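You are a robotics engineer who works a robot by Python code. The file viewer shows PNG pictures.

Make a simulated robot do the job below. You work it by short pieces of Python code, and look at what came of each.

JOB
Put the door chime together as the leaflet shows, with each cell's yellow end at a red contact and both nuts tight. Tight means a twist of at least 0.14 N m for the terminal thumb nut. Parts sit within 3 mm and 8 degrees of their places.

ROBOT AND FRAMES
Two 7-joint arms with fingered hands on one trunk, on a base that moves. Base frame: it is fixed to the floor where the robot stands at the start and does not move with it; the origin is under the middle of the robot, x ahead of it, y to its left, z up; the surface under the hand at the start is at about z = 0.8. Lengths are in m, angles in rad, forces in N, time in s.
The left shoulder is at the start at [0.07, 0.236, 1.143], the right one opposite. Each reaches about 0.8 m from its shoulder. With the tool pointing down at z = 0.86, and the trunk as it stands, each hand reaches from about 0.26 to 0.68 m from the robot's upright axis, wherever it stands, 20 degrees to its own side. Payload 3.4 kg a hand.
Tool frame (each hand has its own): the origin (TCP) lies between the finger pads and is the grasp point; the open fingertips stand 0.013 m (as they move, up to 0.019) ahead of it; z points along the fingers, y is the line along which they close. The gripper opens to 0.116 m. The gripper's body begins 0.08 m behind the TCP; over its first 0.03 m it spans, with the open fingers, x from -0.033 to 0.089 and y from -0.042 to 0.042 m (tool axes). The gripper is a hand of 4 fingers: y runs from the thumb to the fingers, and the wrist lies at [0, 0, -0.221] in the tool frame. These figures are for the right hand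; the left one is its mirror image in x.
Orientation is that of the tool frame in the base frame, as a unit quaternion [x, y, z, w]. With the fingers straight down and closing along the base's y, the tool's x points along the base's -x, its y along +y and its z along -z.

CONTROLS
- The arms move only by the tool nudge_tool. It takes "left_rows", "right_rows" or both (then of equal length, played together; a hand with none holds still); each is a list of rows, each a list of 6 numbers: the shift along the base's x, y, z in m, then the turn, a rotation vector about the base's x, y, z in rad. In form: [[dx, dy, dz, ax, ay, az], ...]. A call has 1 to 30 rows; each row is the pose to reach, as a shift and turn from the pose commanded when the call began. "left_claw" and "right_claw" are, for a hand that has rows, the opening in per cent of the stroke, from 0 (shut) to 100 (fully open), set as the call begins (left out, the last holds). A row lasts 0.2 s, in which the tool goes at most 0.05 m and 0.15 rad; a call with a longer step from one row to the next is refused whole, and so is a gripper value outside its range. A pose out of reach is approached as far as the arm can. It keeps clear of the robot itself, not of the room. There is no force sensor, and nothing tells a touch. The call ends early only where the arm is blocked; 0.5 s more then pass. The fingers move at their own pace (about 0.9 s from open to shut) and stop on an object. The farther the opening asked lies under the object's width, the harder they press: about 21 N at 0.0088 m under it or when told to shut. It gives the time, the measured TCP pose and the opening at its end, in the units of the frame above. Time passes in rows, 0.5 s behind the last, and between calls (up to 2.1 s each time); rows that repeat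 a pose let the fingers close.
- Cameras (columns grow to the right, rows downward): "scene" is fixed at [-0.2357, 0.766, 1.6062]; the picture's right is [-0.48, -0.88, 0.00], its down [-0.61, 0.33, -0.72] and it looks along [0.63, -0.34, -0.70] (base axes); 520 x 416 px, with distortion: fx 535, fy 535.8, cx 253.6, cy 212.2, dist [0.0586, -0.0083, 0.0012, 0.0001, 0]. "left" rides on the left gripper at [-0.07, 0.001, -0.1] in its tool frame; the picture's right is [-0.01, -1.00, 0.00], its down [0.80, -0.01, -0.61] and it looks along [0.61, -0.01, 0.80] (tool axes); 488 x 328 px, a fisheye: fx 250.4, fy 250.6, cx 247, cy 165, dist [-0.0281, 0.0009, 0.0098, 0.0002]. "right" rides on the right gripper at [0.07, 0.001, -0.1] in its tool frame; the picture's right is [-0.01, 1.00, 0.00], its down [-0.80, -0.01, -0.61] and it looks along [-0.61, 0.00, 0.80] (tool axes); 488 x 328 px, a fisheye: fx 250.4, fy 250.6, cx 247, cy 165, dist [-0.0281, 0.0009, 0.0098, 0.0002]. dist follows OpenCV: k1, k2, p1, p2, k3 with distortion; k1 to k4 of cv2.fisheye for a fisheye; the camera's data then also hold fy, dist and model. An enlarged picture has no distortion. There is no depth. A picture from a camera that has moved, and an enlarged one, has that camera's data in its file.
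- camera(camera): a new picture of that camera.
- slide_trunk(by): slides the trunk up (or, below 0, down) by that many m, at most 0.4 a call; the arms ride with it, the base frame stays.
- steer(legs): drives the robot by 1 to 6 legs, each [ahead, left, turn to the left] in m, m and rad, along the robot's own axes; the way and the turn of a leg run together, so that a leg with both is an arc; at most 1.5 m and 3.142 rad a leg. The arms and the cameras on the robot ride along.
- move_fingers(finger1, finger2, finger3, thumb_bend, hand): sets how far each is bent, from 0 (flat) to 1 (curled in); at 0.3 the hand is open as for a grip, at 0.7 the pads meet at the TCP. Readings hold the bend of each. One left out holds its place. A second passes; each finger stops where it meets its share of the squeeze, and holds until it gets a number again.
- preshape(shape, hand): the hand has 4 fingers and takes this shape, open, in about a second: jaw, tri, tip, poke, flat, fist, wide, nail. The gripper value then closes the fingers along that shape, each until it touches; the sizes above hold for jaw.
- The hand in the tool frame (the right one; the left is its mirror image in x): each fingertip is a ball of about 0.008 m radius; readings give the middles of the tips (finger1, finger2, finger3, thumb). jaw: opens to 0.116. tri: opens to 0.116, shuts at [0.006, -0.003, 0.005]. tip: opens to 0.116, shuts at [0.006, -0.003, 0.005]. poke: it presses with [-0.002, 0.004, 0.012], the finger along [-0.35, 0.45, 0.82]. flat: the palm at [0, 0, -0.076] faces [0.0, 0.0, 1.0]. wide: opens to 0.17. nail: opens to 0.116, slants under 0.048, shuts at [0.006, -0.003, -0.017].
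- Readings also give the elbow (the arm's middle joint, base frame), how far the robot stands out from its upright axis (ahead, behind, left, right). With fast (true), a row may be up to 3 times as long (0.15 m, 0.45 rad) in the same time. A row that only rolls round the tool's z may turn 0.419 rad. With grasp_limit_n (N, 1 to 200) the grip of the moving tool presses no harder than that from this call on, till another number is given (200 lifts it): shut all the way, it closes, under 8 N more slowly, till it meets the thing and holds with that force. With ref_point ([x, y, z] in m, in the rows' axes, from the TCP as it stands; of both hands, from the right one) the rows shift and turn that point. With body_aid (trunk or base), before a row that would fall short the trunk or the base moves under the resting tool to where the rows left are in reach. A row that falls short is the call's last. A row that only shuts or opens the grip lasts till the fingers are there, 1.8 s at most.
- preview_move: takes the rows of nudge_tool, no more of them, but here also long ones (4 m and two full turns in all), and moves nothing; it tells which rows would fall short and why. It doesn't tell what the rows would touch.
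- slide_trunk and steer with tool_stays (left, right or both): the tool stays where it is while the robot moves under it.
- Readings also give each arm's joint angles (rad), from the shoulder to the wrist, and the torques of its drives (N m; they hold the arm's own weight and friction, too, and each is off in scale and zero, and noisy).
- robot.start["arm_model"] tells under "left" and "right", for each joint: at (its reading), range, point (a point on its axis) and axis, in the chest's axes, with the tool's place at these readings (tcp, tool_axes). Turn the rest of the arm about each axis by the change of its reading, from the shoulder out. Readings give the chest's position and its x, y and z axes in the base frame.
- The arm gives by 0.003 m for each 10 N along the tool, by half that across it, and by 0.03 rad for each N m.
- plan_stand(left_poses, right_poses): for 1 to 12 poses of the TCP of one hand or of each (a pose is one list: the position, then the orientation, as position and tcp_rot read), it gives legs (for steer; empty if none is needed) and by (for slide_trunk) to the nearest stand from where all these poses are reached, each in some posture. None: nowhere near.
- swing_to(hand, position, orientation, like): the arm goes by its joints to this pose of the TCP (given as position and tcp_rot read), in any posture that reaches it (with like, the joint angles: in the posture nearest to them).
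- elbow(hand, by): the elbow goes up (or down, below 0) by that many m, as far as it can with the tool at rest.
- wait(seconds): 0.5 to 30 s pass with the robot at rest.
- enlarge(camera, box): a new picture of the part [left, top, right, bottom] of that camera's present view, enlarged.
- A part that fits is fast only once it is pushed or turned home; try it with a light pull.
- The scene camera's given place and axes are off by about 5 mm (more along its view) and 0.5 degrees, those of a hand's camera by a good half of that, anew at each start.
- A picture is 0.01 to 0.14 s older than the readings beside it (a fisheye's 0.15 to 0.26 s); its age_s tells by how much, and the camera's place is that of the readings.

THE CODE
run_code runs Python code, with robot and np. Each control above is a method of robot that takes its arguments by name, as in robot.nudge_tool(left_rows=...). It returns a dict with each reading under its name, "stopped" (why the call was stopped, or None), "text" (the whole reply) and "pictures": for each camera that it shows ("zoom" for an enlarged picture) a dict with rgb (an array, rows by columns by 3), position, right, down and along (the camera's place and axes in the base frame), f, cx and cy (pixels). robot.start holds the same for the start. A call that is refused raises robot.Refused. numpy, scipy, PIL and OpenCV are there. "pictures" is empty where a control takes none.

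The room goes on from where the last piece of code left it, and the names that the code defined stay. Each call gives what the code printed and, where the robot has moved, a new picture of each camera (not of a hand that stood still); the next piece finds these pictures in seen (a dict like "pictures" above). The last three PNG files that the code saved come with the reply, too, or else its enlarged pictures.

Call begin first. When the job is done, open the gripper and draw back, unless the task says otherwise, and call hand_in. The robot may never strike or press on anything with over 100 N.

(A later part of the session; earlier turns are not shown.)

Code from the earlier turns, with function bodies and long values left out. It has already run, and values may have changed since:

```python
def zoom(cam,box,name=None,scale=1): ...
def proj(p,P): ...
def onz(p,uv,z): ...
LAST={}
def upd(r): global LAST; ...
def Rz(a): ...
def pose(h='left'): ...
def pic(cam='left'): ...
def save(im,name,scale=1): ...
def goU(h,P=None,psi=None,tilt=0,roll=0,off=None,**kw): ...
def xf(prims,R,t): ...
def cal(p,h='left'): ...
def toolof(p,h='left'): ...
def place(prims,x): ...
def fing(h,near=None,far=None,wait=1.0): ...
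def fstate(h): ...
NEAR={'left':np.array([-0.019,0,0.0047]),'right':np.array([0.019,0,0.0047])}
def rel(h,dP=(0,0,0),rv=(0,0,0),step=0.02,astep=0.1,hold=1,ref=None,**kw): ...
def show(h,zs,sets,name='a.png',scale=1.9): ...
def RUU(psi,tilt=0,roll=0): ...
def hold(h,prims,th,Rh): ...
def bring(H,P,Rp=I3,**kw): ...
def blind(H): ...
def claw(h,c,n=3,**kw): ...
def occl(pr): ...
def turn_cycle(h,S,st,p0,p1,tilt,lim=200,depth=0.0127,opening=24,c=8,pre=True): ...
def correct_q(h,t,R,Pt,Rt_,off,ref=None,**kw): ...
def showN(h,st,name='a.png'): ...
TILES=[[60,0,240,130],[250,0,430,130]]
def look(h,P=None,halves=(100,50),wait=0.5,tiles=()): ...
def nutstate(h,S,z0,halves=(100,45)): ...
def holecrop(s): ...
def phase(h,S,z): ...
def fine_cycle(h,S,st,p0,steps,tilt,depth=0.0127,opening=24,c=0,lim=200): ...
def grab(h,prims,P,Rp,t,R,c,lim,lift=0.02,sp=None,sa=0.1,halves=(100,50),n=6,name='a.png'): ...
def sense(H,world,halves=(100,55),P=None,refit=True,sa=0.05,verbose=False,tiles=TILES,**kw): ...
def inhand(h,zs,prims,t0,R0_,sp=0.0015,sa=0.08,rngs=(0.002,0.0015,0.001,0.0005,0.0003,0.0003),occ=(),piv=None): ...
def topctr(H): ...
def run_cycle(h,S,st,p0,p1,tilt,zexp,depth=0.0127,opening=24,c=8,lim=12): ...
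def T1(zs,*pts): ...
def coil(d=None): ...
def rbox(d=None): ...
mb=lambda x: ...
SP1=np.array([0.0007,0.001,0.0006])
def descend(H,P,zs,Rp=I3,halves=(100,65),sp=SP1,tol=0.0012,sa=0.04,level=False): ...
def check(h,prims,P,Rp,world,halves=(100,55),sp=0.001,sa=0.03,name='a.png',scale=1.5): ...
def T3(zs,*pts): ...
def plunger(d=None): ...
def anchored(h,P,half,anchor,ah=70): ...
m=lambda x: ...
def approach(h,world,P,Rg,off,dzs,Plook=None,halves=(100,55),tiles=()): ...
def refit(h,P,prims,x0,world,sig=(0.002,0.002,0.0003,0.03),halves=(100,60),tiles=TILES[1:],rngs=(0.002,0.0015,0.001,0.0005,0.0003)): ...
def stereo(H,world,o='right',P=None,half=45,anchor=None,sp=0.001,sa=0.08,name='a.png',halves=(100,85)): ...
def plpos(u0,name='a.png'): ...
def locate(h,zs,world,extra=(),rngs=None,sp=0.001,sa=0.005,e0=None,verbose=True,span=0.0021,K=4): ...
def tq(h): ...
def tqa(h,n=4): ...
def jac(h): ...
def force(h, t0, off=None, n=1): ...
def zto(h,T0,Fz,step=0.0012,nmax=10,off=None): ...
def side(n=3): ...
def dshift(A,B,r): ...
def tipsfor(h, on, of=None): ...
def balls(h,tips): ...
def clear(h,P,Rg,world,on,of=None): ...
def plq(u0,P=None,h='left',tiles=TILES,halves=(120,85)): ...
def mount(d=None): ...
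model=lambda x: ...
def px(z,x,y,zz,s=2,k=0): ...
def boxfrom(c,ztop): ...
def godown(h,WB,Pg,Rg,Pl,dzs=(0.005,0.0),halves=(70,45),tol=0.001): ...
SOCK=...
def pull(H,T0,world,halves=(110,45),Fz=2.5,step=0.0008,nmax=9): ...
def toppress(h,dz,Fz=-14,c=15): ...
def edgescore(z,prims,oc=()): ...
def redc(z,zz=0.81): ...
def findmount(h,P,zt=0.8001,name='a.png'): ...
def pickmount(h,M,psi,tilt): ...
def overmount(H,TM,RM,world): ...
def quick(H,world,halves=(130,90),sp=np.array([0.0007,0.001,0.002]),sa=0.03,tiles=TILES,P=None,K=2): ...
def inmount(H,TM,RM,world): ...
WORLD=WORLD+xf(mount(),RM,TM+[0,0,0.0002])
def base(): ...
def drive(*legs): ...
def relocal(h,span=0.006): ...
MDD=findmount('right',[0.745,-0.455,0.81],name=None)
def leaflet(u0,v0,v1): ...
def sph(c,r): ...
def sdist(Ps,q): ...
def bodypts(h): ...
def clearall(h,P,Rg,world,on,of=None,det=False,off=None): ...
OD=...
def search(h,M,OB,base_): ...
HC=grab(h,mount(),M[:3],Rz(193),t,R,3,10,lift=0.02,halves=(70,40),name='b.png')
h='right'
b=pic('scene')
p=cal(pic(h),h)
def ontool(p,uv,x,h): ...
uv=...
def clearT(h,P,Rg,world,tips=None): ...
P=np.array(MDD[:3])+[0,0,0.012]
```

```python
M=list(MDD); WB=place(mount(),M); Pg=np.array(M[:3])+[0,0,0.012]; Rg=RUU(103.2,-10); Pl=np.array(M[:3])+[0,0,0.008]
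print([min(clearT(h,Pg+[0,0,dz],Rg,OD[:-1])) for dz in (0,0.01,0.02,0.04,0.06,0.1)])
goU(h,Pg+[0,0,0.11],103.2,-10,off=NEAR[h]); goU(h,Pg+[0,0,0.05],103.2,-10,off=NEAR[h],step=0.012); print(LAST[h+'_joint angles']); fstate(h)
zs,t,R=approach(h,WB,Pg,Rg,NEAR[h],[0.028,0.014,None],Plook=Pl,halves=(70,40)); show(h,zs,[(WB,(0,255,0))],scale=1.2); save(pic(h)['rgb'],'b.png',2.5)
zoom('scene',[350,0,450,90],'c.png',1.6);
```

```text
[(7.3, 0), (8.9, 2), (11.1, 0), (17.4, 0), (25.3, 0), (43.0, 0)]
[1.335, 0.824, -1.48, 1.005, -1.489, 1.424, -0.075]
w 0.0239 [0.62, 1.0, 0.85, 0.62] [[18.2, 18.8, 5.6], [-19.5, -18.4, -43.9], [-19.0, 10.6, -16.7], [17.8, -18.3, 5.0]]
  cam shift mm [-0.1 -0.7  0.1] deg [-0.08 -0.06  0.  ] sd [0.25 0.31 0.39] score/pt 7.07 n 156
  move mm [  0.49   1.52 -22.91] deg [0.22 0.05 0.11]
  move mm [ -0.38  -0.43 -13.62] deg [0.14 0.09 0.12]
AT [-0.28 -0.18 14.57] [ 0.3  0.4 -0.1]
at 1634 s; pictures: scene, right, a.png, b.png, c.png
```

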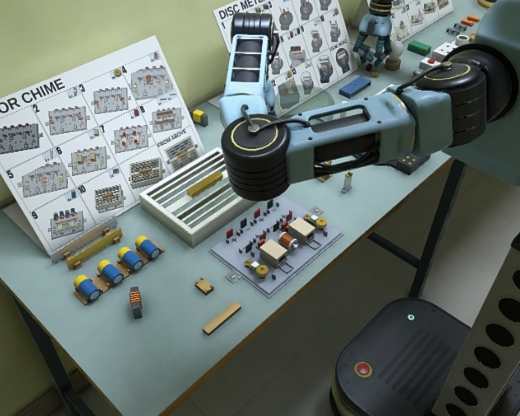

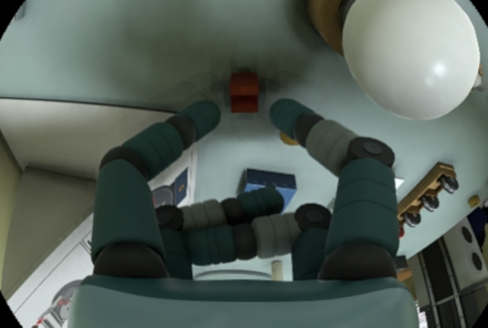

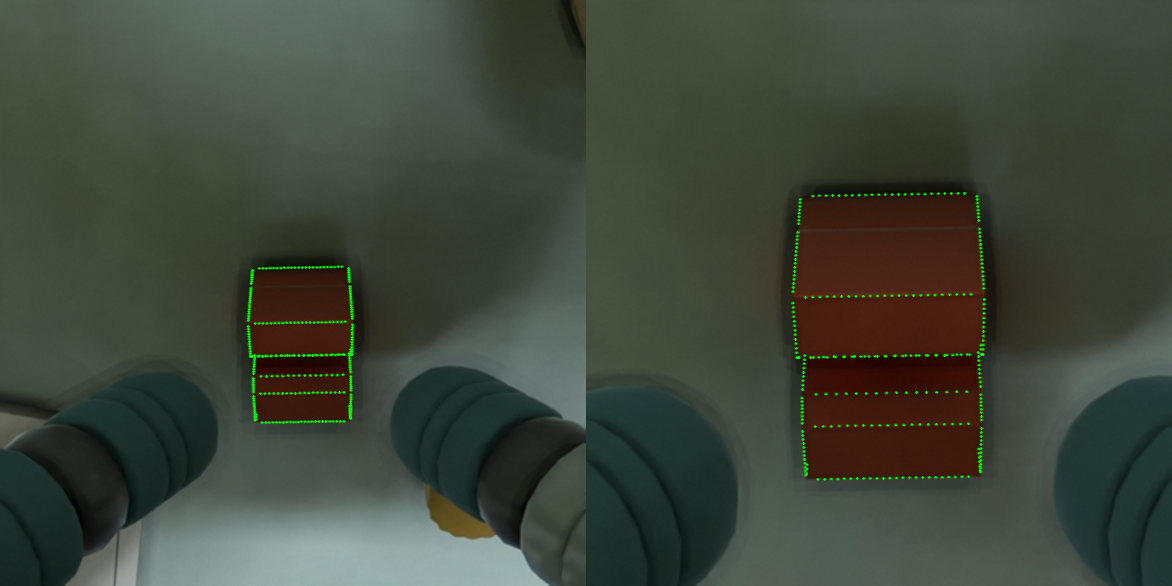

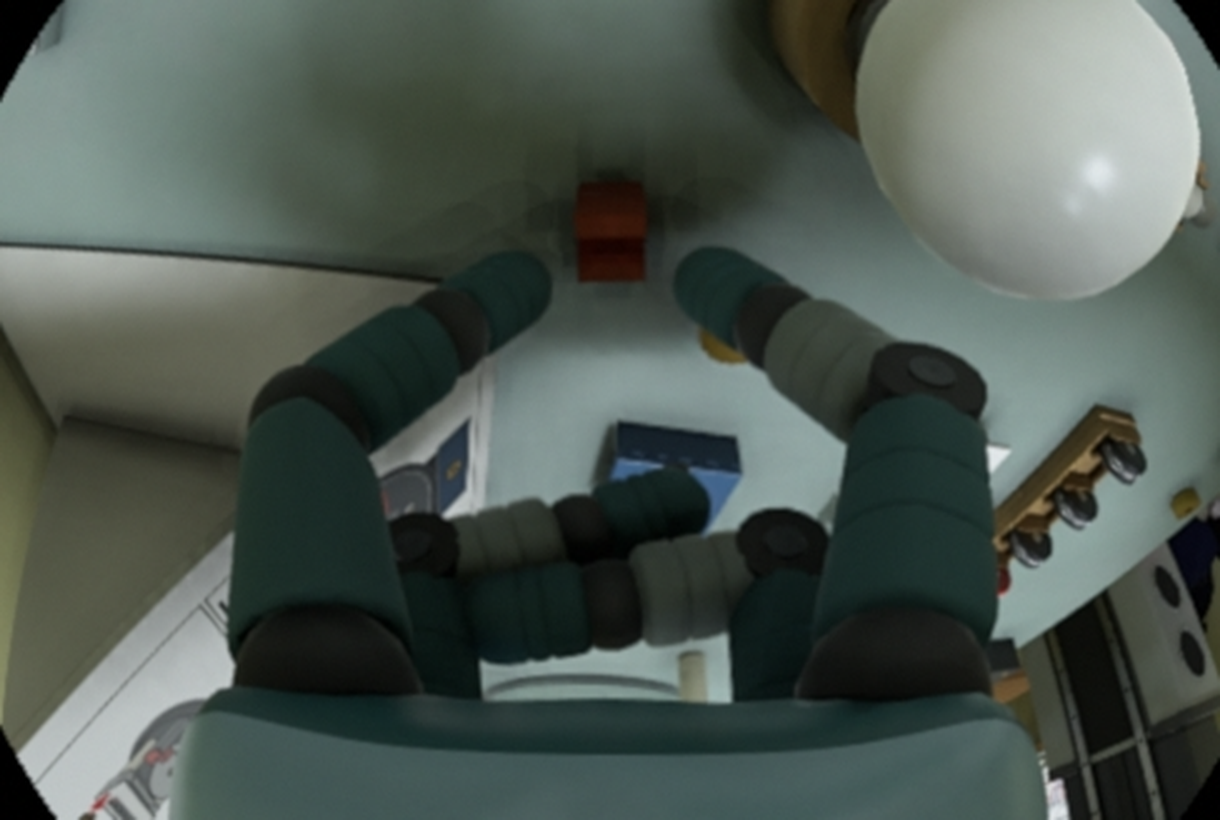

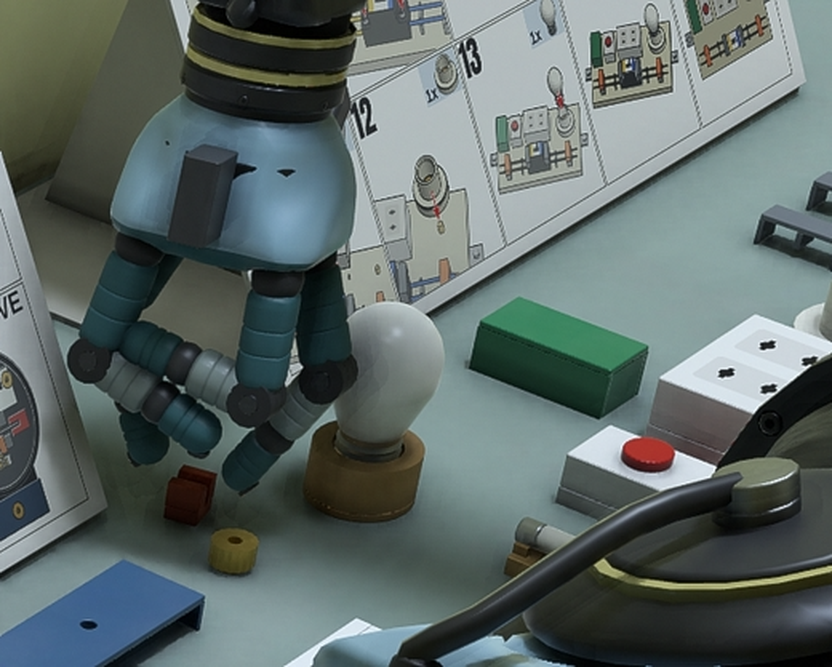

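```python
Pg2=Pg+Rg@(NEAR[h]-np.array([0.0183,0.0002,0.005]))
zs,t,R=godown(h,WB,Pg2,Rg,Pl,dzs=(0.006,0.0))
assert np.linalg.norm(t+R@NEAR[h]-Pg2)<0.0016
fing(h,near=0.645,wait=1.5); fstate(h); fing(h,near=0.665,wait=2); fstate(h); fing(h,near=0.72,wait=3); fstate(h)
HD=grab(h,mount(),M[:3],Rz(103.2),t,R,None,10,lift=0.015,halves=(70,40),name='b.png')
```

```text
cam shift mm [ 0.1 -1.4 -0.5] deg [-0.05 -0.02  0.02] sd [0.13 0.22 0.33] score/pt 7.17 n 148
  move mm [ 0.59 -0.48 -8.36] deg [-0.27 -0.33  0.12]
  move mm [ 0.42 -0.04 -5.66] deg [ 0.08 -0.1  -0.42]
AT [-0.03  0.79  0.42] [ 0.2 -0.2 -0.1]
w 0.0181 [0.64, 1.0, 0.85, 0.64] [[19.3, 16.9, 4.6], [-19.5, -18.4, -43.9], [-19.1, 10.3, -18.4], [18.3, -16.9, 4.9]]
w 0.0125 [0.66, 1.0, 0.85, 0.65] [[18.5, 13.2, 3.9], [-19.5, -18.4, -43.9], [-19.1, 10.3, -18.4], [18.3, -14.7, 3.6]]
w 0.0114 [0.66, 1.0, 0.85, 0.69] [[19.1, 13.4, 4.9], [-19.5, -18.4, -43.9], [-19.1, 10.3, -18.4], [18.2, -12.7, 6.2]]
expect [21.2584  0.409  17.0884]
w 0.0116 [0.66, 1.0, 0.85, 0.69] [[19.1, 13.4, 4.9], [-19.5, -18.4, -43.9], [-19.1, 10.3, -18.4], [18.2, -12.7, 6.2]]
  in hand mm [21.46  1.25 17.07] slid [ 0.22  0.21 -0.  ] turned deg [-3.4 -0.1  0.5] sd [0.3 0.4 0.3]
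rpy [  3.3158  -0.0978 103.3488]
at 1647 s; pictures: scene, right, b.png
```

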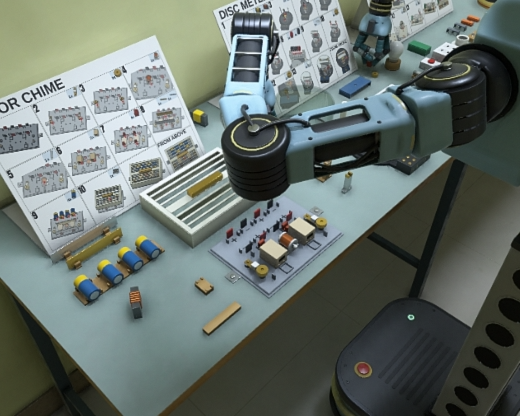

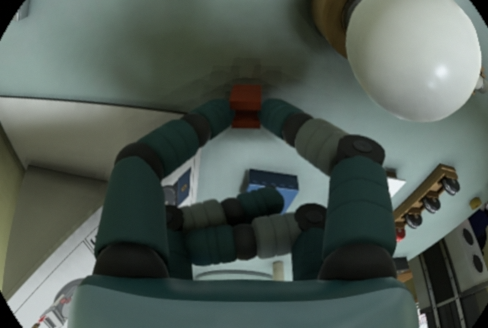

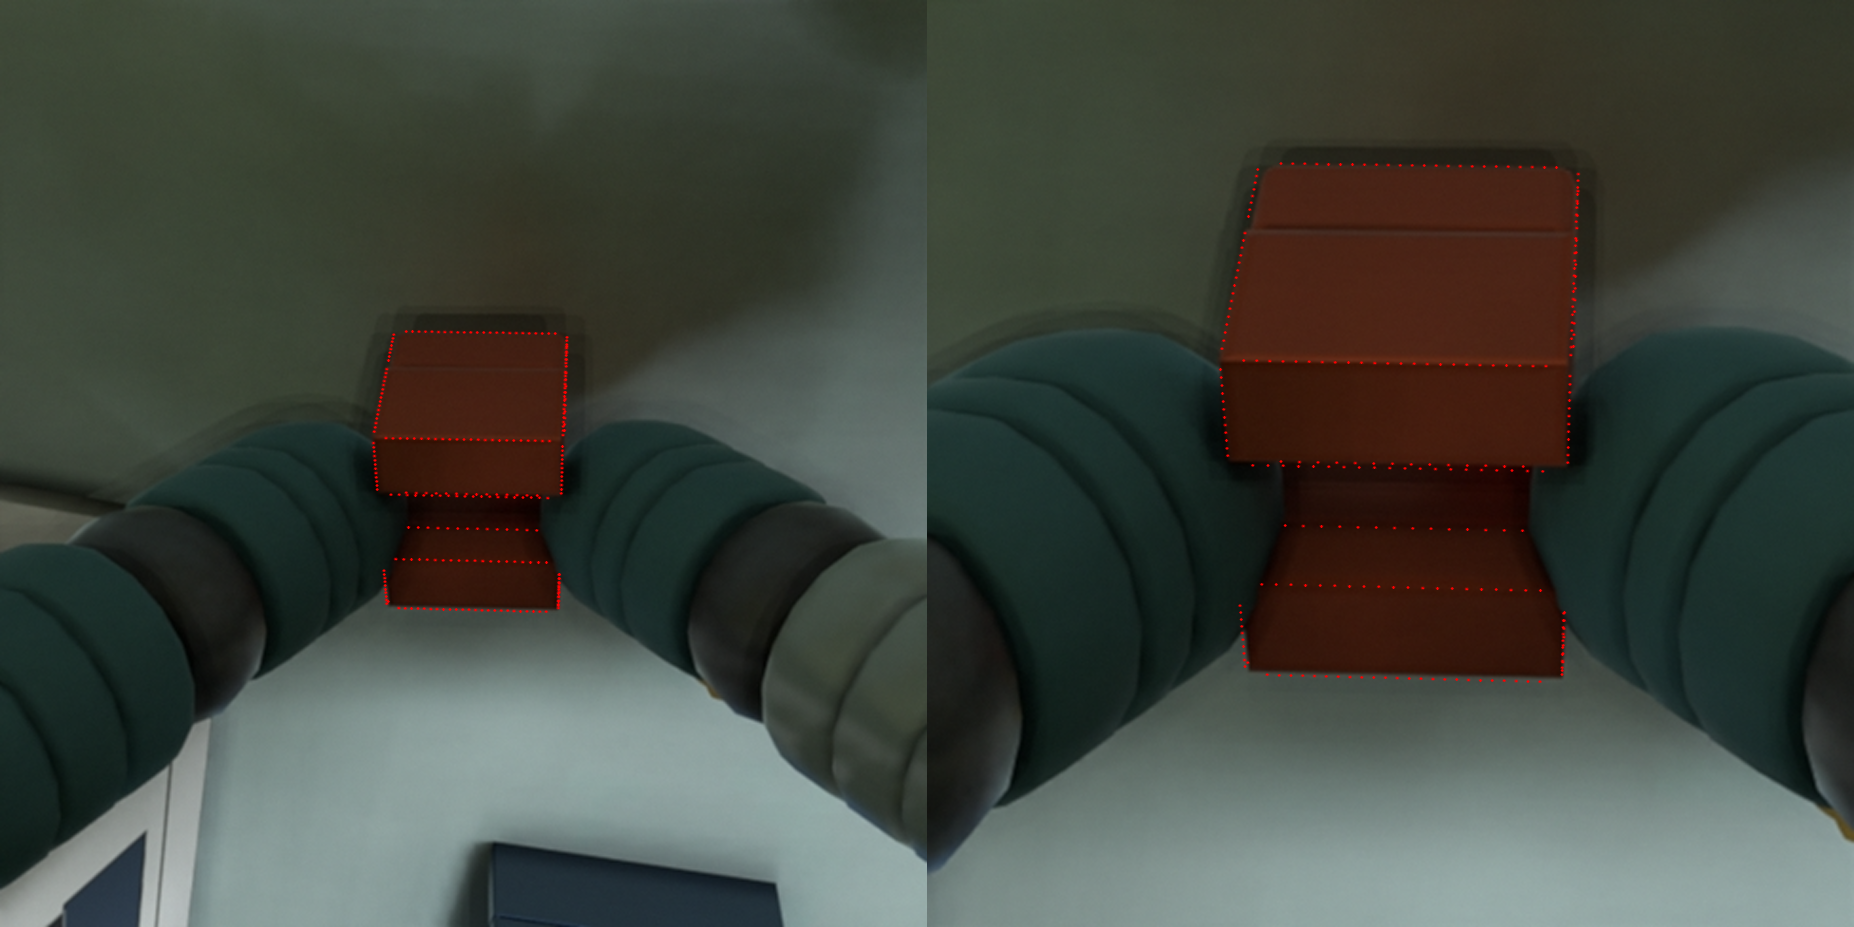

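```python
rel(h,[0,0,0.06],step=0.012); rel(h,[-0.04,0.01,0.05],step=0.015); goU(h,[0.56,-0.38,0.93],150,-10,off=NEAR[h],step=0.02); goU(h,[0.49,-0.345,0.87],180,-10,off=NEAR[h],step=0.02); print(LAST[h+'_joint angles'])
H=HD; zs=look(h,halves=(70,40)); H.th,H.Rh=inhand(h,zs,H.prims,H.th,H.Rh,sp=SP1,sa=0.05)
PD=np.array([0.49,-0.345,0.8001]); blind(H); bring(H,PD+[0,0,0.012],Rz(180),step=0.01); blind(H); bring(H,PD+[0,0,0.004],Rz(180),step=0.004)
T0=tqa(h); zto(h,T0,-2.2,step=0.001,nmax=8); save(pic(h)['rgb'],'b.png',2)
```

```text
go err mm [-1.6  0.3  2.7] deg [-0.2  0.2 -0. ]
[1.255, 1.374, -1.587, 2.368, -1.705, 1.475, -0.572]
  in hand mm [21.33  1.18 17.22] slid [-0.04 -0.02  0.14] turned deg [ 0.2 -0.4 -0. ] sd [0.4 0.3 0.3]
  move mm [ -0.47   0.81 -42.83] deg [ 3.04  0.02 -0.17]
  move mm [-0.17  0.64 -8.94] deg [ 0.45 -0.17 -0.18]
   -1.0 [0.2 0.2 0.3] [ 471.6 -344.4  824. ]
   -2.0 [-0.1  0.3 -2.2] [ 472.6 -345.8  822.1]
at 1661 s; pictures: scene, right, b.png
```

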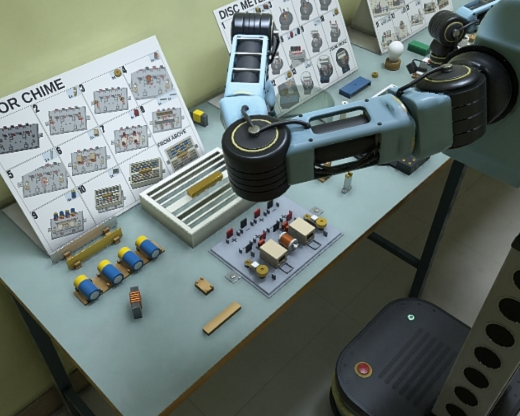

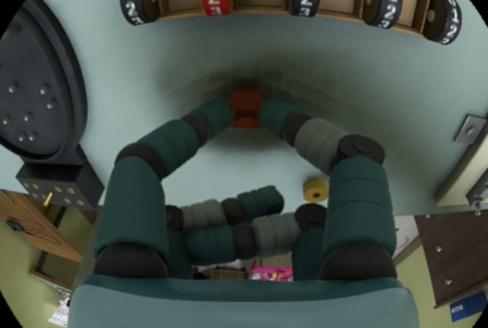

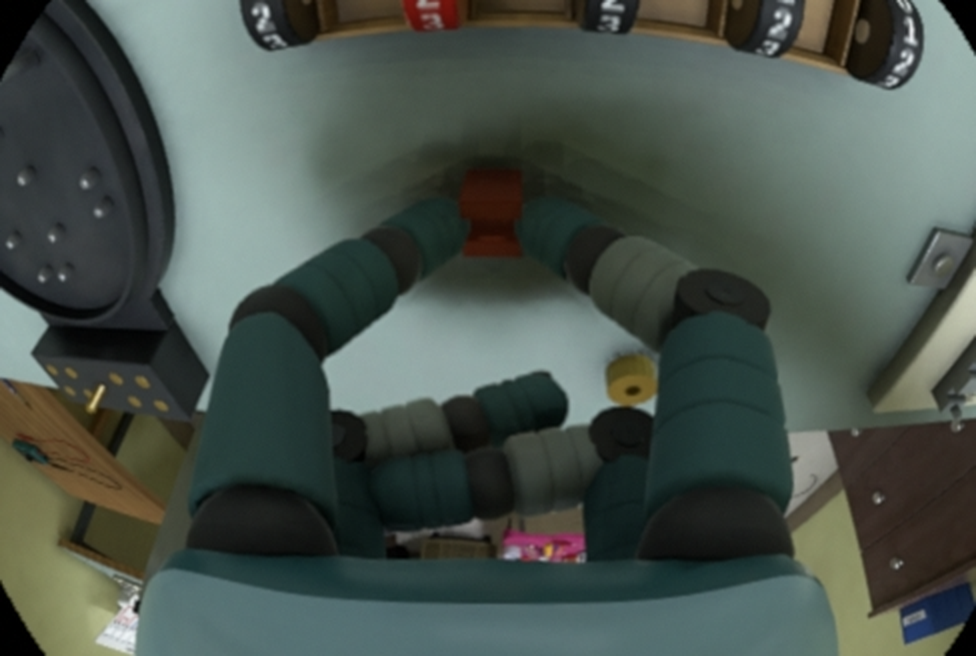

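```python
zto(h,T0,-3.5,step=0.001,nmax=4); rel(h,[0,0,0.0008],step=0.001)
fing(h,near=0.61,wait=2.5); fstate(h); rel(h,[0,0,0.06],step=0.01)
upd(robot.move_fingers(hand=h,finger3=0.4)); upd(robot.wait(seconds=3)); upd(robot.move_fingers(hand=h,finger2=0.5)); upd(robot.wait(seconds=3)); fstate(h)
upd(robot.preshape(shape='tip',hand=h)); claw(h,22,5,grasp_limit_n=10); fstate(h)
goU(h,PD+[0,0,0.07],180,0,off=NEAR[h]); MD2=findmount(h,PD+[0,0,0.008])
```

```text
-1.0 [-0.1  0.1 -1.3] [ 471.9 -344.6  820.9]
   -2.0 [ 0.1  0.2 -2.7] [ 472.5 -344.5  821. ]
   -3.0 [-0.1 -0.2 -0.9] [ 472.5 -344.5  820.9]
   -4.0 [-0.2  0.9 -4.1] [ 471.7 -344.8  818.5]
w 0.0271 [0.62, 1.0, 0.85, 0.61] [[19.7, 20.2, 4.5], [-19.5, -18.4, -43.9], [-19.1, 10.3, -18.4], [18.4, -20.1, 5.0]]
w 0.0271 [0.62, 0.54, 0.4, 0.61] [[19.7, 20.2, 4.5], [-19.3, 32.2, 2.8], [-19.2, -51.7, 4.3], [18.4, -20.1, 5.0]]
w 0.0253 [0.62, 0.61, 0.62, 0.61] [[18.9, 19.6, 5.4], [-18.4, 20.7, 5.1], [-18.5, -20.8, 4.4], [17.8, -21.3, 4.7]]
[(np.float64(6.9), 1), (np.float64(4.6), 176), (np.float64(4.4), 5), (np.float64(3.0), 91), (np.float64(2.5), 96)]
mount [ 0.4902 -0.3462  0.8002] 0.6
at 1683 s; pictures: scene, right, a.png
```

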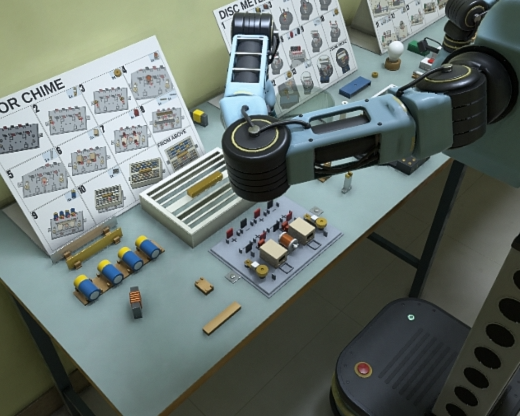

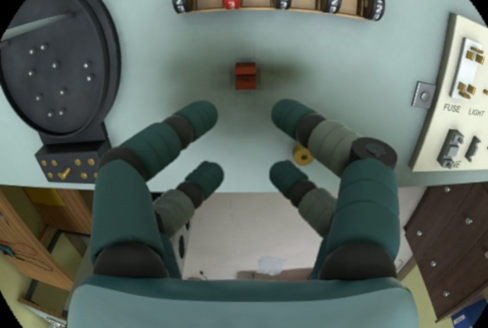

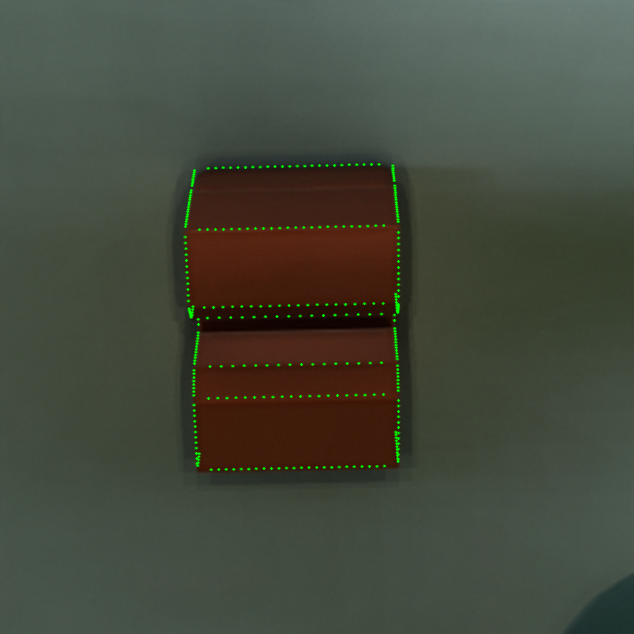

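```python
MD2[3]+=np.pi; HD=pickmount(h,MD2,180.6,0)
rel(h,[0,0,0.14],step=0.015); goU(h,[0.52,-0.33,0.98],180,0)
goU('left',[0.57,0.18,0.97],90,0,step=0.02)
drive([-0.09,0,0]); drive([0,0.22,0])
h='left'; H=HC; TM=SOCK['fl']; RM=Rz(0)
goU(h,TM+[0,0.02,0.11],0,-1,off=NEAR[h],step=0.02); goU(h,TM+[0,0,0.085],0,-1,off=NEAR[h]); fstate(h)
print(clear(h,TM+[0,0,0.012],RUU(0,-1),WORLD,0.010,0.0),clear(h,TM+[0,0,0.012],RUU(0,-1),WORLD,0.018))
overmount(H,TM,RM,WORLD)
```

```text
[1.157, 1.475, -1.587, 2.498, -1.946, 1.347, -0.522]
  cam shift mm [-0.7 -1.6  0.5] deg [-0.1  -0.02  0.01] sd [0.28 0.23 0.42] score/pt 7.34 n 162
  move mm [  1.26   1.83 -20.74] deg [-0.01  0.18 -0.37]
  move mm [ -0.51   0.71 -12.77] deg [-0.13  0.24  0.17]
  move mm [-0.07 -0.07 -7.37] deg [ 0.28 -0.38  0.13]
  move mm [-0.63  0.35 -5.28] deg [-0.14  0.02  0.16]
AT [-0.42  1.18 -0.1 ] [0.  0.2 0.3]
  cam shift mm [-0.7 -1.8  1.2] deg [-0.01 -0.02 -0.01] sd [0.15 0.09 0.32] score/pt 7.02 n 152
  move mm [ 0.2  -1.08 -0.11] deg [-0.03 -0.16 -0.32]
AT [ 0.06 -0.52  0.28] [ 0.2 -0.4  0. ]
expect [18.8626 -0.4799 16.7852]
w 0.0088 [0.66, 0.72, 0.71, 0.67] [[19.3, 12.8, 4.1], [-18.7, 5.6, 1.9], [-18.9, -7.2, 1.7], [17.6, -10.3, 4.4]]
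w 0.0088 [0.66, 0.72, 0.71, 0.67] [[19.3, 12.8, 4.1], [-18.7, 5.6, 1.9], [-18.9, -7.2, 1.7], [17.6, -10.3, 4.4]]
  in hand mm [18.45  0.78 16.69] slid [-0.43  0.71 -0.08] turned deg [ 2.7  0.  -0.2] sd [0.7 0.3 0.4]
rpy [  -2.6582   -0.0372 -179.2987]
(array([ 0.0895, -0.0863]), np.float64(-0.27)) None
(array([0.0909, 0.1303]), np.float64(0.07)) None
w 0.0102 [0.67, 0.72, 0.72, 0.67] [[-19.2, 12.9, 3.9], [18.8, 5.3, 1.2], [18.8, -5.7, 1.1], [-18.9, -11.3, 4.2]]
[(np.float64(1.7), [-63.0, 50.0, 8.0]), (np.float64(16.3), [0.0, 0.0, 3.0]), (np.float64(16.3), [0.0, 0.0, 3.0]), (np.float64(1.7), [-63.0, 33.0, 8.0])] [(np.float64(3.7), [-63.0, 50.0, 8.0]), (np.float64(16.3), [0.0, 0.0, 3.0]), (np.float64(16.3), [0.0, 0.0, 3.0]), (np.float64(3.7), [-63.0, 33.0, 8.0])]
  move mm [  0.58  -0.47 -34.29] deg [ 2.41 -0.48  1.74]
[419.41 279.21 843.98] [ 1.6 -0.3  1. ] 855.81
  move mm [  0.49   0.39 -19.68] deg [-1.6   0.3  -1.04]
[420.87 279.77 825.26] [0.4 0.3 0.3] 837.06
  move mm [ -0.97  -0.17 -10.96] deg [-0.44 -0.27 -0.28]
[419.81 278.63 813.46] [ 0.3 -0.1  0.5] 825.23
at 1715 s; pictures: scene, right, left, b.png, a.png
```

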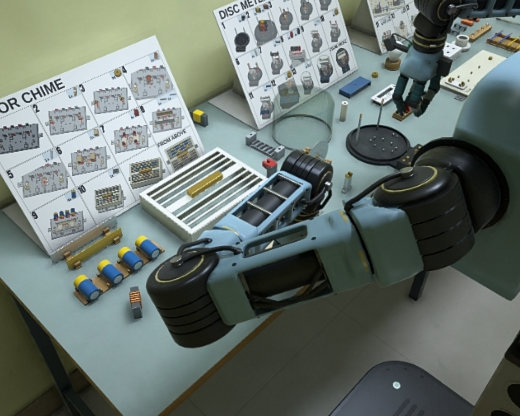

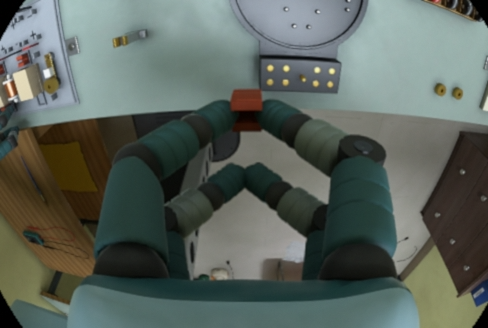

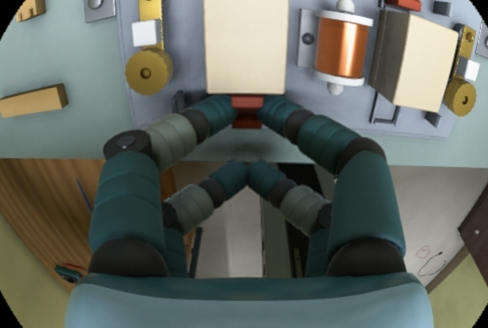

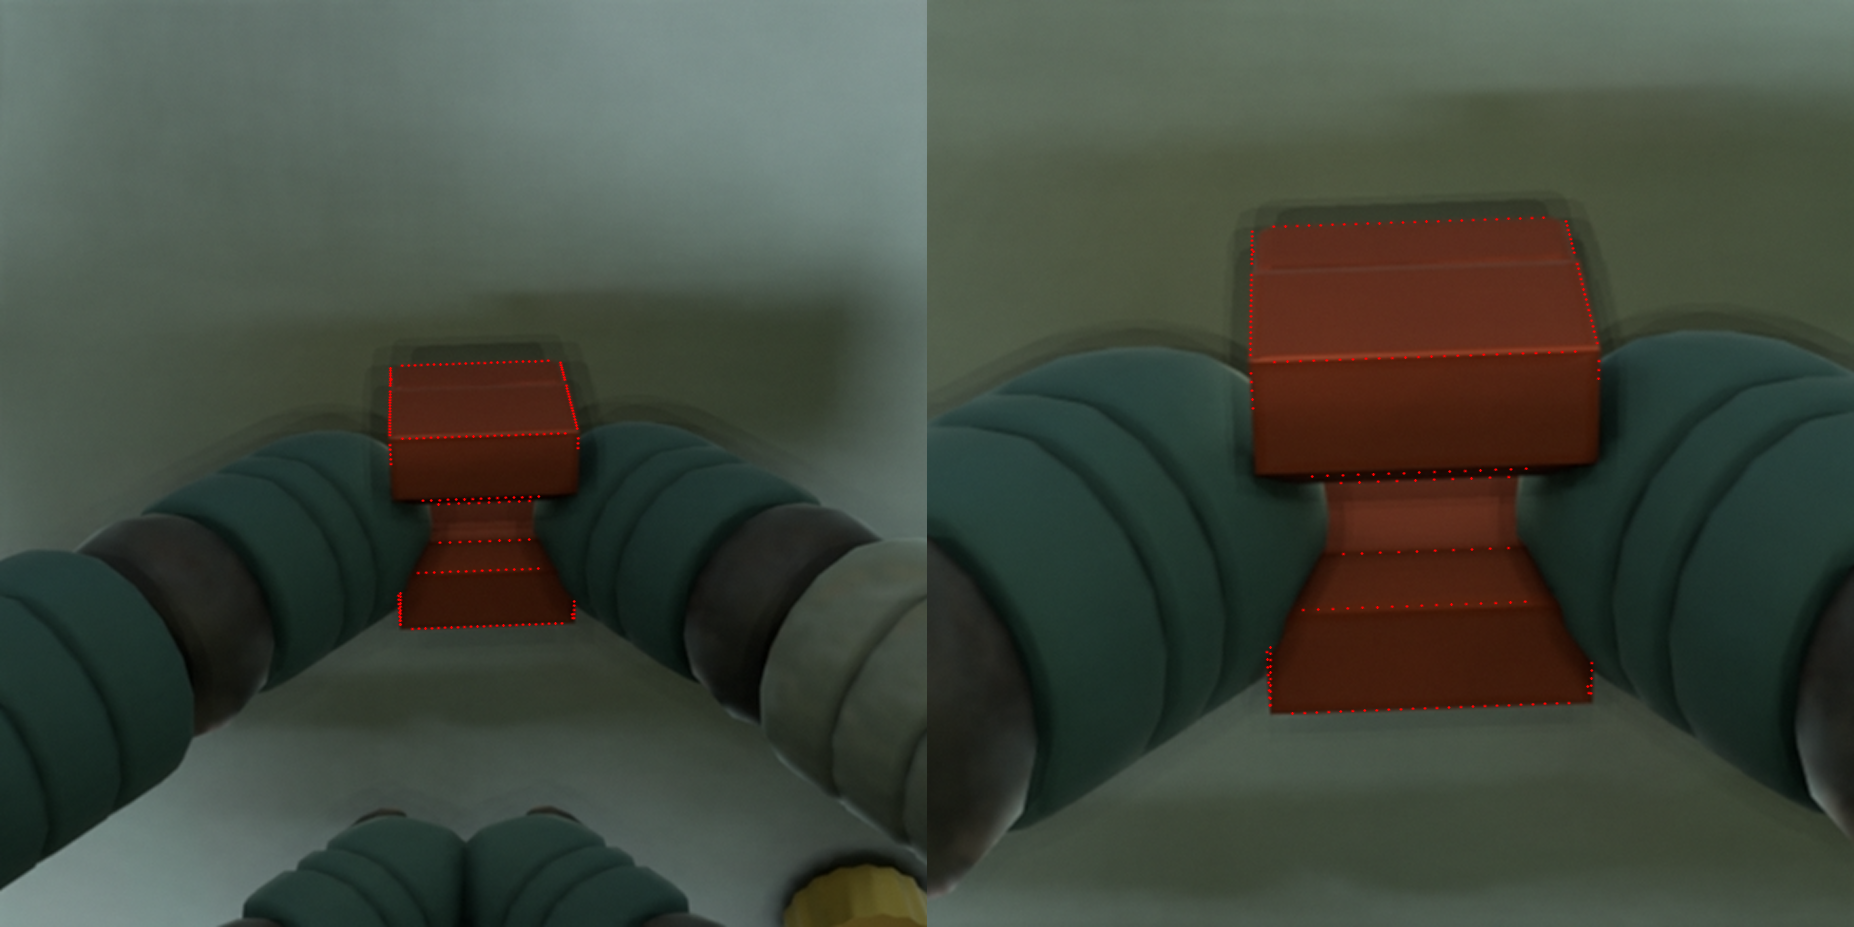

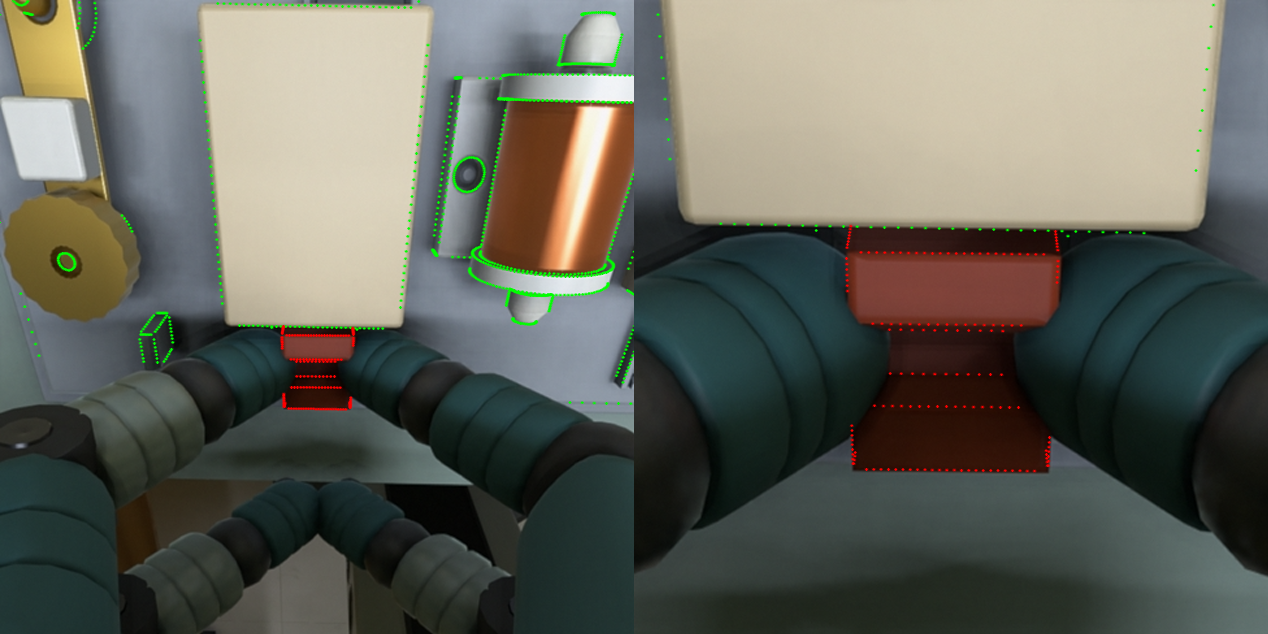

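```python
if inmount(H,TM,RM,WORLD):
    rel(h,[-0.03,0,0],step=0.015); x=check(h,mount(),TM,RM,WORLD,halves=(110,40),scale=1.3)
```

```text
[419.87 278.66 813.47] [ 0.2 -0.2  0.5] 825.23
[ 0.1  0.  -0.1] [419.62 279.67 811.52] [ 0.8 -0.   0.9] 823.26
[-0.   0.4 -0.5] [419.94 280.12 809.24] [0.7 0.  1. ] 820.93
   -1.2 [-0.1  0.6 -2.2] [401.5 279.7 825.3]
   -2.4 [ 0.   0.8 -3.7] [401.6 279.6 824.8]
   -3.6 [-0.   0.9 -2.3] [402.  280.  822.3]
   -4.8 [-0.7  2.6 -3.6] [401.8 280.2 822.1]
   -6.0 [-0.6  1.9 -6.2] [400.9 279.  822.4]
[419.3  279.58 805.75] [0.5 0.2 0.5] 816.92
  unloaded after 2.9 [-1.5  2.8 -1.4]
  pull 0.8 [-0.3  2.1  1.4]
  pull 1.6 [-0.7  2.5  1.1]
  pull 2.4 [-0.   1.9  2. ]
  pull 3.2 [0.6 1.8 4.2]
[419.8  279.73 807.14] [0.6 0.9 0.4] 818.72
NOT FAST
   -2.0 [ 0.1  0.1 -0.6] [402.  280.5 835.9]
   -4.0 [ 0.8  0.7 -6. ] [402.  280.4 835.6]
   -6.0 [-0.9  0.  -9.9] [399.9 279.3 835. ]
   -8.0 [ -0.7   0.6 -14.1] [399.9 279.1 834.9]
efit n 118 med mm 0.049
CHECK offset mm [-0.19 -0.09  0.57] deg [-0.2  0.2 -0.1] sd [0.06 0.1  0.42]
at 1755 s; pictures: scene, left, b.png, a.png
```

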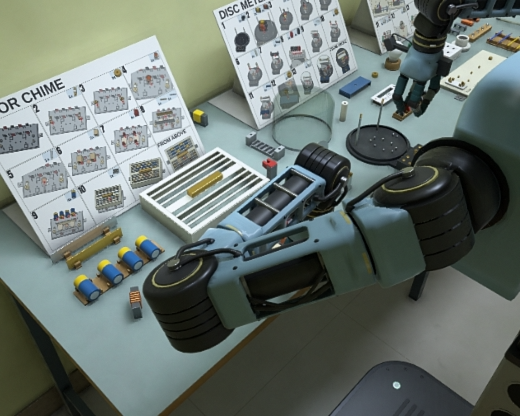

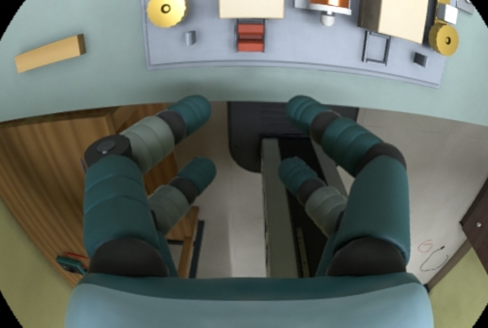

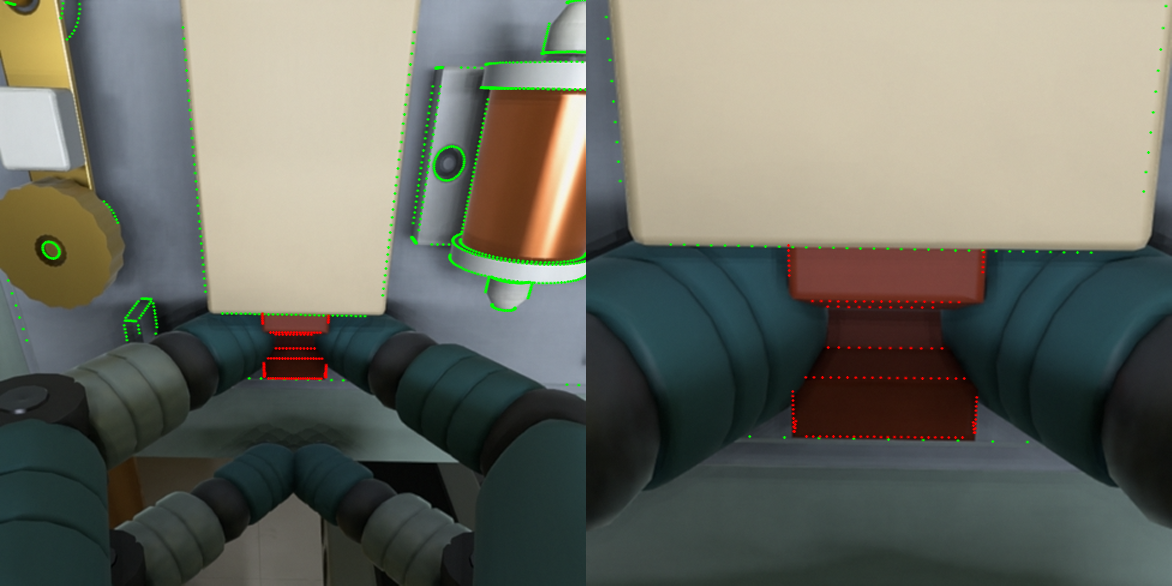

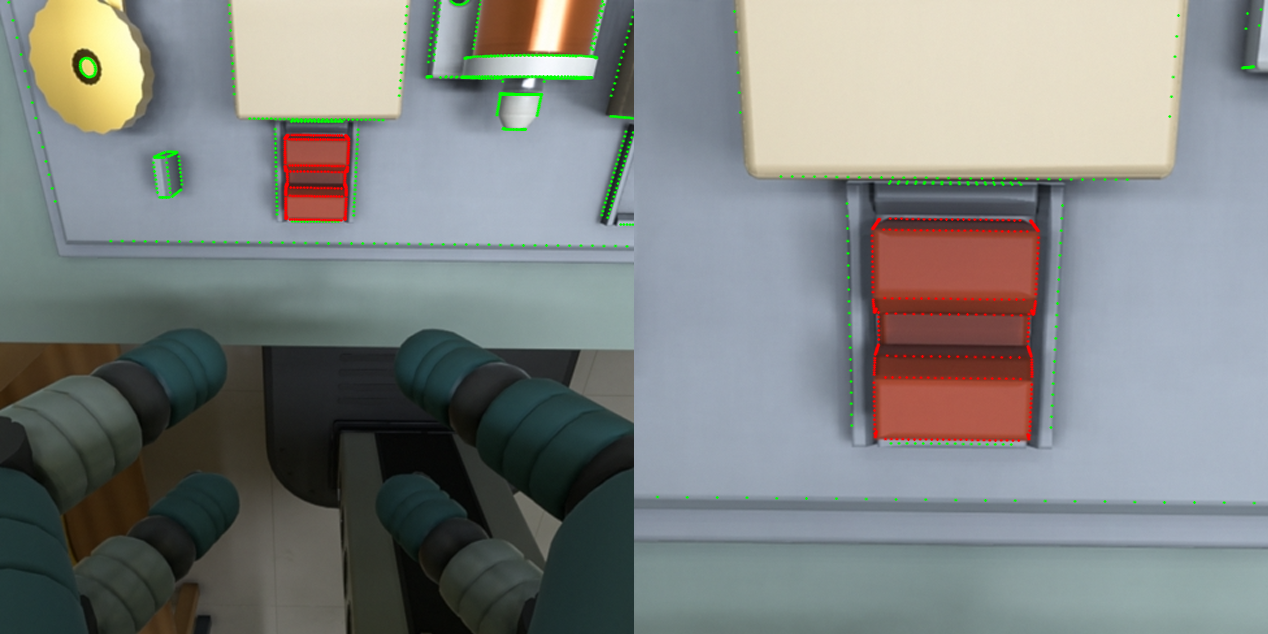

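```python
WORLD=WORLD+xf(mount(),RM,TM+[0,0,0.0002])
rel(h,[0.03,0,0.07],step=0.02); goU(h,[0.46,0.53,0.97],0,0,step=0.025)
h='right'; H=HD; TM=SOCK['fr']; RM=Rz(180)
goU(h,[0.42,0.10,0.96],180,0,step=0.025); goU(h,TM+[0,0,0.085],180,0,off=NEAR[h],step=0.02); fstate(h)
overmount(H,TM,RM,WORLD)
```

```text
w 0.0083 [0.67, 0.72, 0.71, 0.67] [[19.1, 12.4, 3.7], [-18.7, 5.6, 1.9], [-18.9, -7.2, 1.7], [18.5, -11.0, 4.3]]
  move mm [  0.7    0.69 -33.55] deg [-2.54 -0.25 -0.23]
[420.09 195.95 845.79] [  1.6  -0.5 179.1] 857.76
  move mm [ -0.19  -0.35 -21.49] deg [ 1.56 -0.54  0.93]
[420.59 195.09 823.17] [  0.4  -0.3 179.9] 835.14
  move mm [-0.69  0.51 -8.87] deg [ 0.38 -0.25  0.09]
[420.16 196.17 814.72] [   0.2   -0.  -179.3] 826.66
at 1769 s; pictures: scene, right, left, a.png
```

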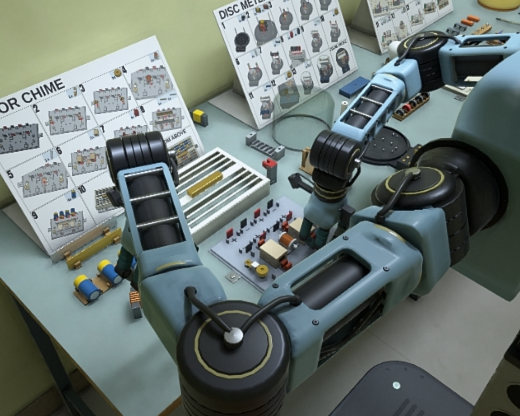

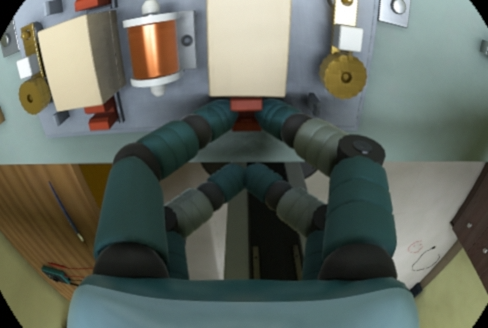

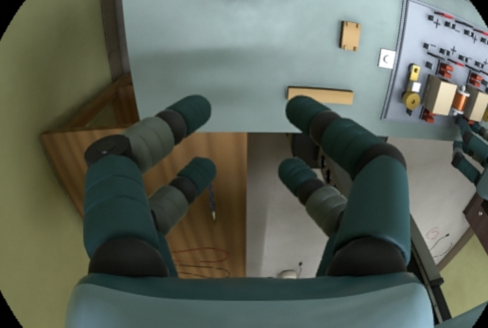

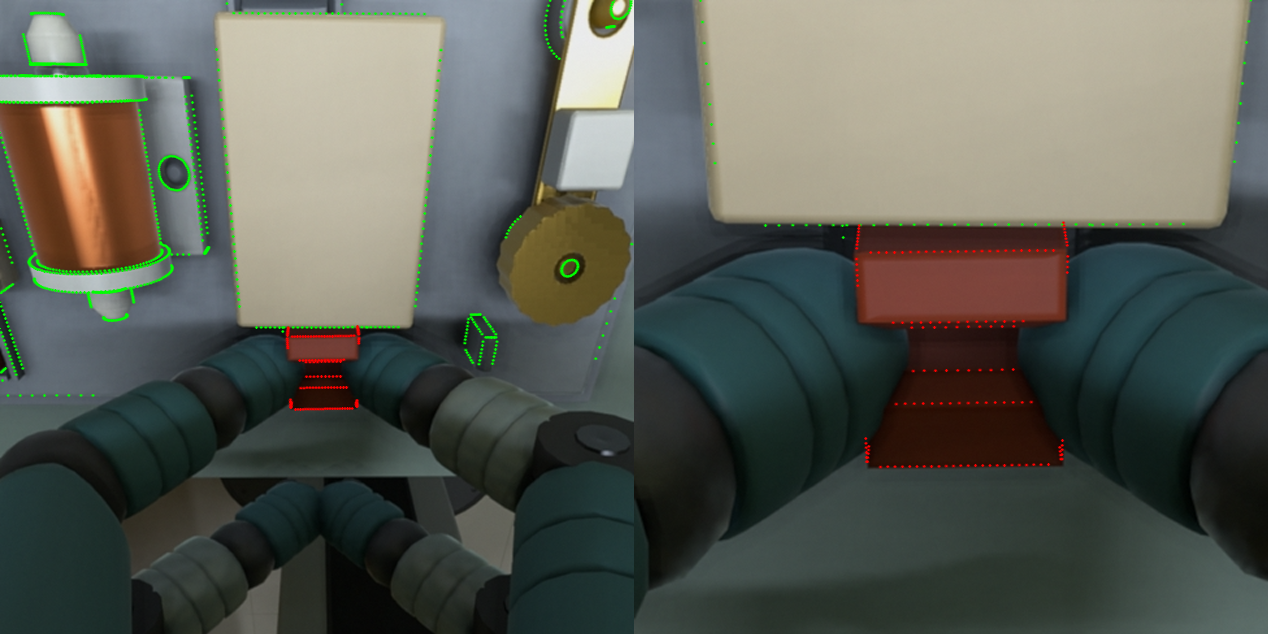

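```python
def retest(h,TM,RM,psi,tilt,world):
    Pg=TM+[0,0,0.0122]; claw(h,18,3,grasp_limit_n=10); goU(h,Pg+[0,0,0.04],psi,tilt,off=NEAR[h])
    zs,t,R=approach(h,world,Pg,RUU(psi,tilt),NEAR[h],[0.012,0.004,0,None],halves=(110,),tiles=TILES)
    claw(h,3,6); T0=tqa(h); H=hold(h,mount(),R.T@(TM-t),R.T@RM); W_=[q for q in world if np.linalg.norm((q['c']-TM)[:2])>0.0085 and not (q['t']=='s' and np.linalg.norm((q['c']-TM)[:2])<0.0112)]
    print(*quick(H,W_,halves=(110,45),sp=np.array([0.0005,0.0007,0.0005]),sa=0.02)); up=0
    for i in range(4):
        rel(h,[0,0,0.0008],step=0.001); up+=0.0008; F=force(h,T0,n=3); print(F)
        if F[2]>2.7: break
    print(*quick(H,W_,halves=(110,45),sp=np.array([0.0005,0.0007,0.002]),sa=0.02))
    rel(h,[0,0,-up-0.001],step=0.0015); claw(h,15,4); rel(h,[0,0,0.04],step=0.008)
if inmount(H,TM,RM,WORLD):
    rel(h,[-0.03,0,0],step=0.015); x=check(h,mount(),TM,RM,WORLD,halves=(110,40),scale=1.3)
    WORLD=WORLD+xf(mount(),RM,TM+[0,0,0.0002])
    retest(h,SOCK['fl'],RM,180,0,WORLD)
```

```text
[420.21 196.18 814.83] [   0.3   -0.1 -179.1] 826.72
[-0.3 -0.1  0.2] [419.44 195.49 810.9 ] [   0.2   -0.3 -179. ] 822.74
[-0.2 -0.   0.1] [419.96 195.79 808.71] [   0.5   -0.3 -178.9] 820.52
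   -1.2 [ 0.2  0.5 -0.8] [400.  196.2 823.6]
   -2.4 [-0.2  0.1 -0.1] [399.8 196.2 823.1]
   -3.6 [ 0.2  0.9 -2.7] [399.5 197.1 821.3]
   -4.8 [ 0.3  0.9 -5.8] [399.5 197.2 820.8]
   -6.0 [ 0.1  1.5 -6.2] [399.7 197.2 820.4]
[419.56 195.8  806.34] [  -0.2   -0.4 -178.9] 817.21
  unloaded after 3.3 [-1.3 -1.7 -0.5]
  pull 0.8 [-1.8 -1.5  0.2]
  pull 1.6 [-0.6 -0.8  1.8]
  pull 2.4 [-0.   0.1  3.4]
[419.93 195.62 807.33] [  -0.   -1. -179.] 819.18
NOT FAST
   -2.0 [-0.2 -0.1 -3.3] [399.7 195.5 836.5]
   -4.0 [ 0.1  0.7 -6.9] [399.6 195.3 836.3]
   -6.0 [  0.3   1.9 -11. ] [399.4 195.2 836.1]
   -8.0 [  1.    2.2 -17.2] [399.4 195.2 836. ]
efit n 118 med mm 0.064
CHECK offset mm [-0.22 -0.05  0.74] deg [0.1 0.4 1.1] sd [0.07 0.16 0.46]
  cam shift mm [ 1.2 -0.1  0.5] deg [-0.14  0.13  0.03] sd [0.04 0.05 0.08] score/pt 6.91 n 1269
  move mm [ -0.77  -1.5  -29.94] deg [ 0.37  0.04 -0.01]
  move mm [ 0.37 -0.15 -7.84] deg [-0.34 -0.11 -0.09]
  move mm [ 0.78  0.17 -4.07] deg [0.07 0.05 0.33]
AT [ 0.91 -0.92  0.48] [ 0.1 -0.3  0.2]
[419.43 279.5  806.35] [   0.    -0.5 -179.9] 818.75
[0.  0.  0.4]
[0.  0.  0.2]
[0.4 1.1 2.1]
[0.4 1.4 2.6]
[419.84 279.6  806.98] [  -0.1   -0.5 -179.8] 819.28
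at 1830 s; pictures: scene, right, b.png, a.png
```

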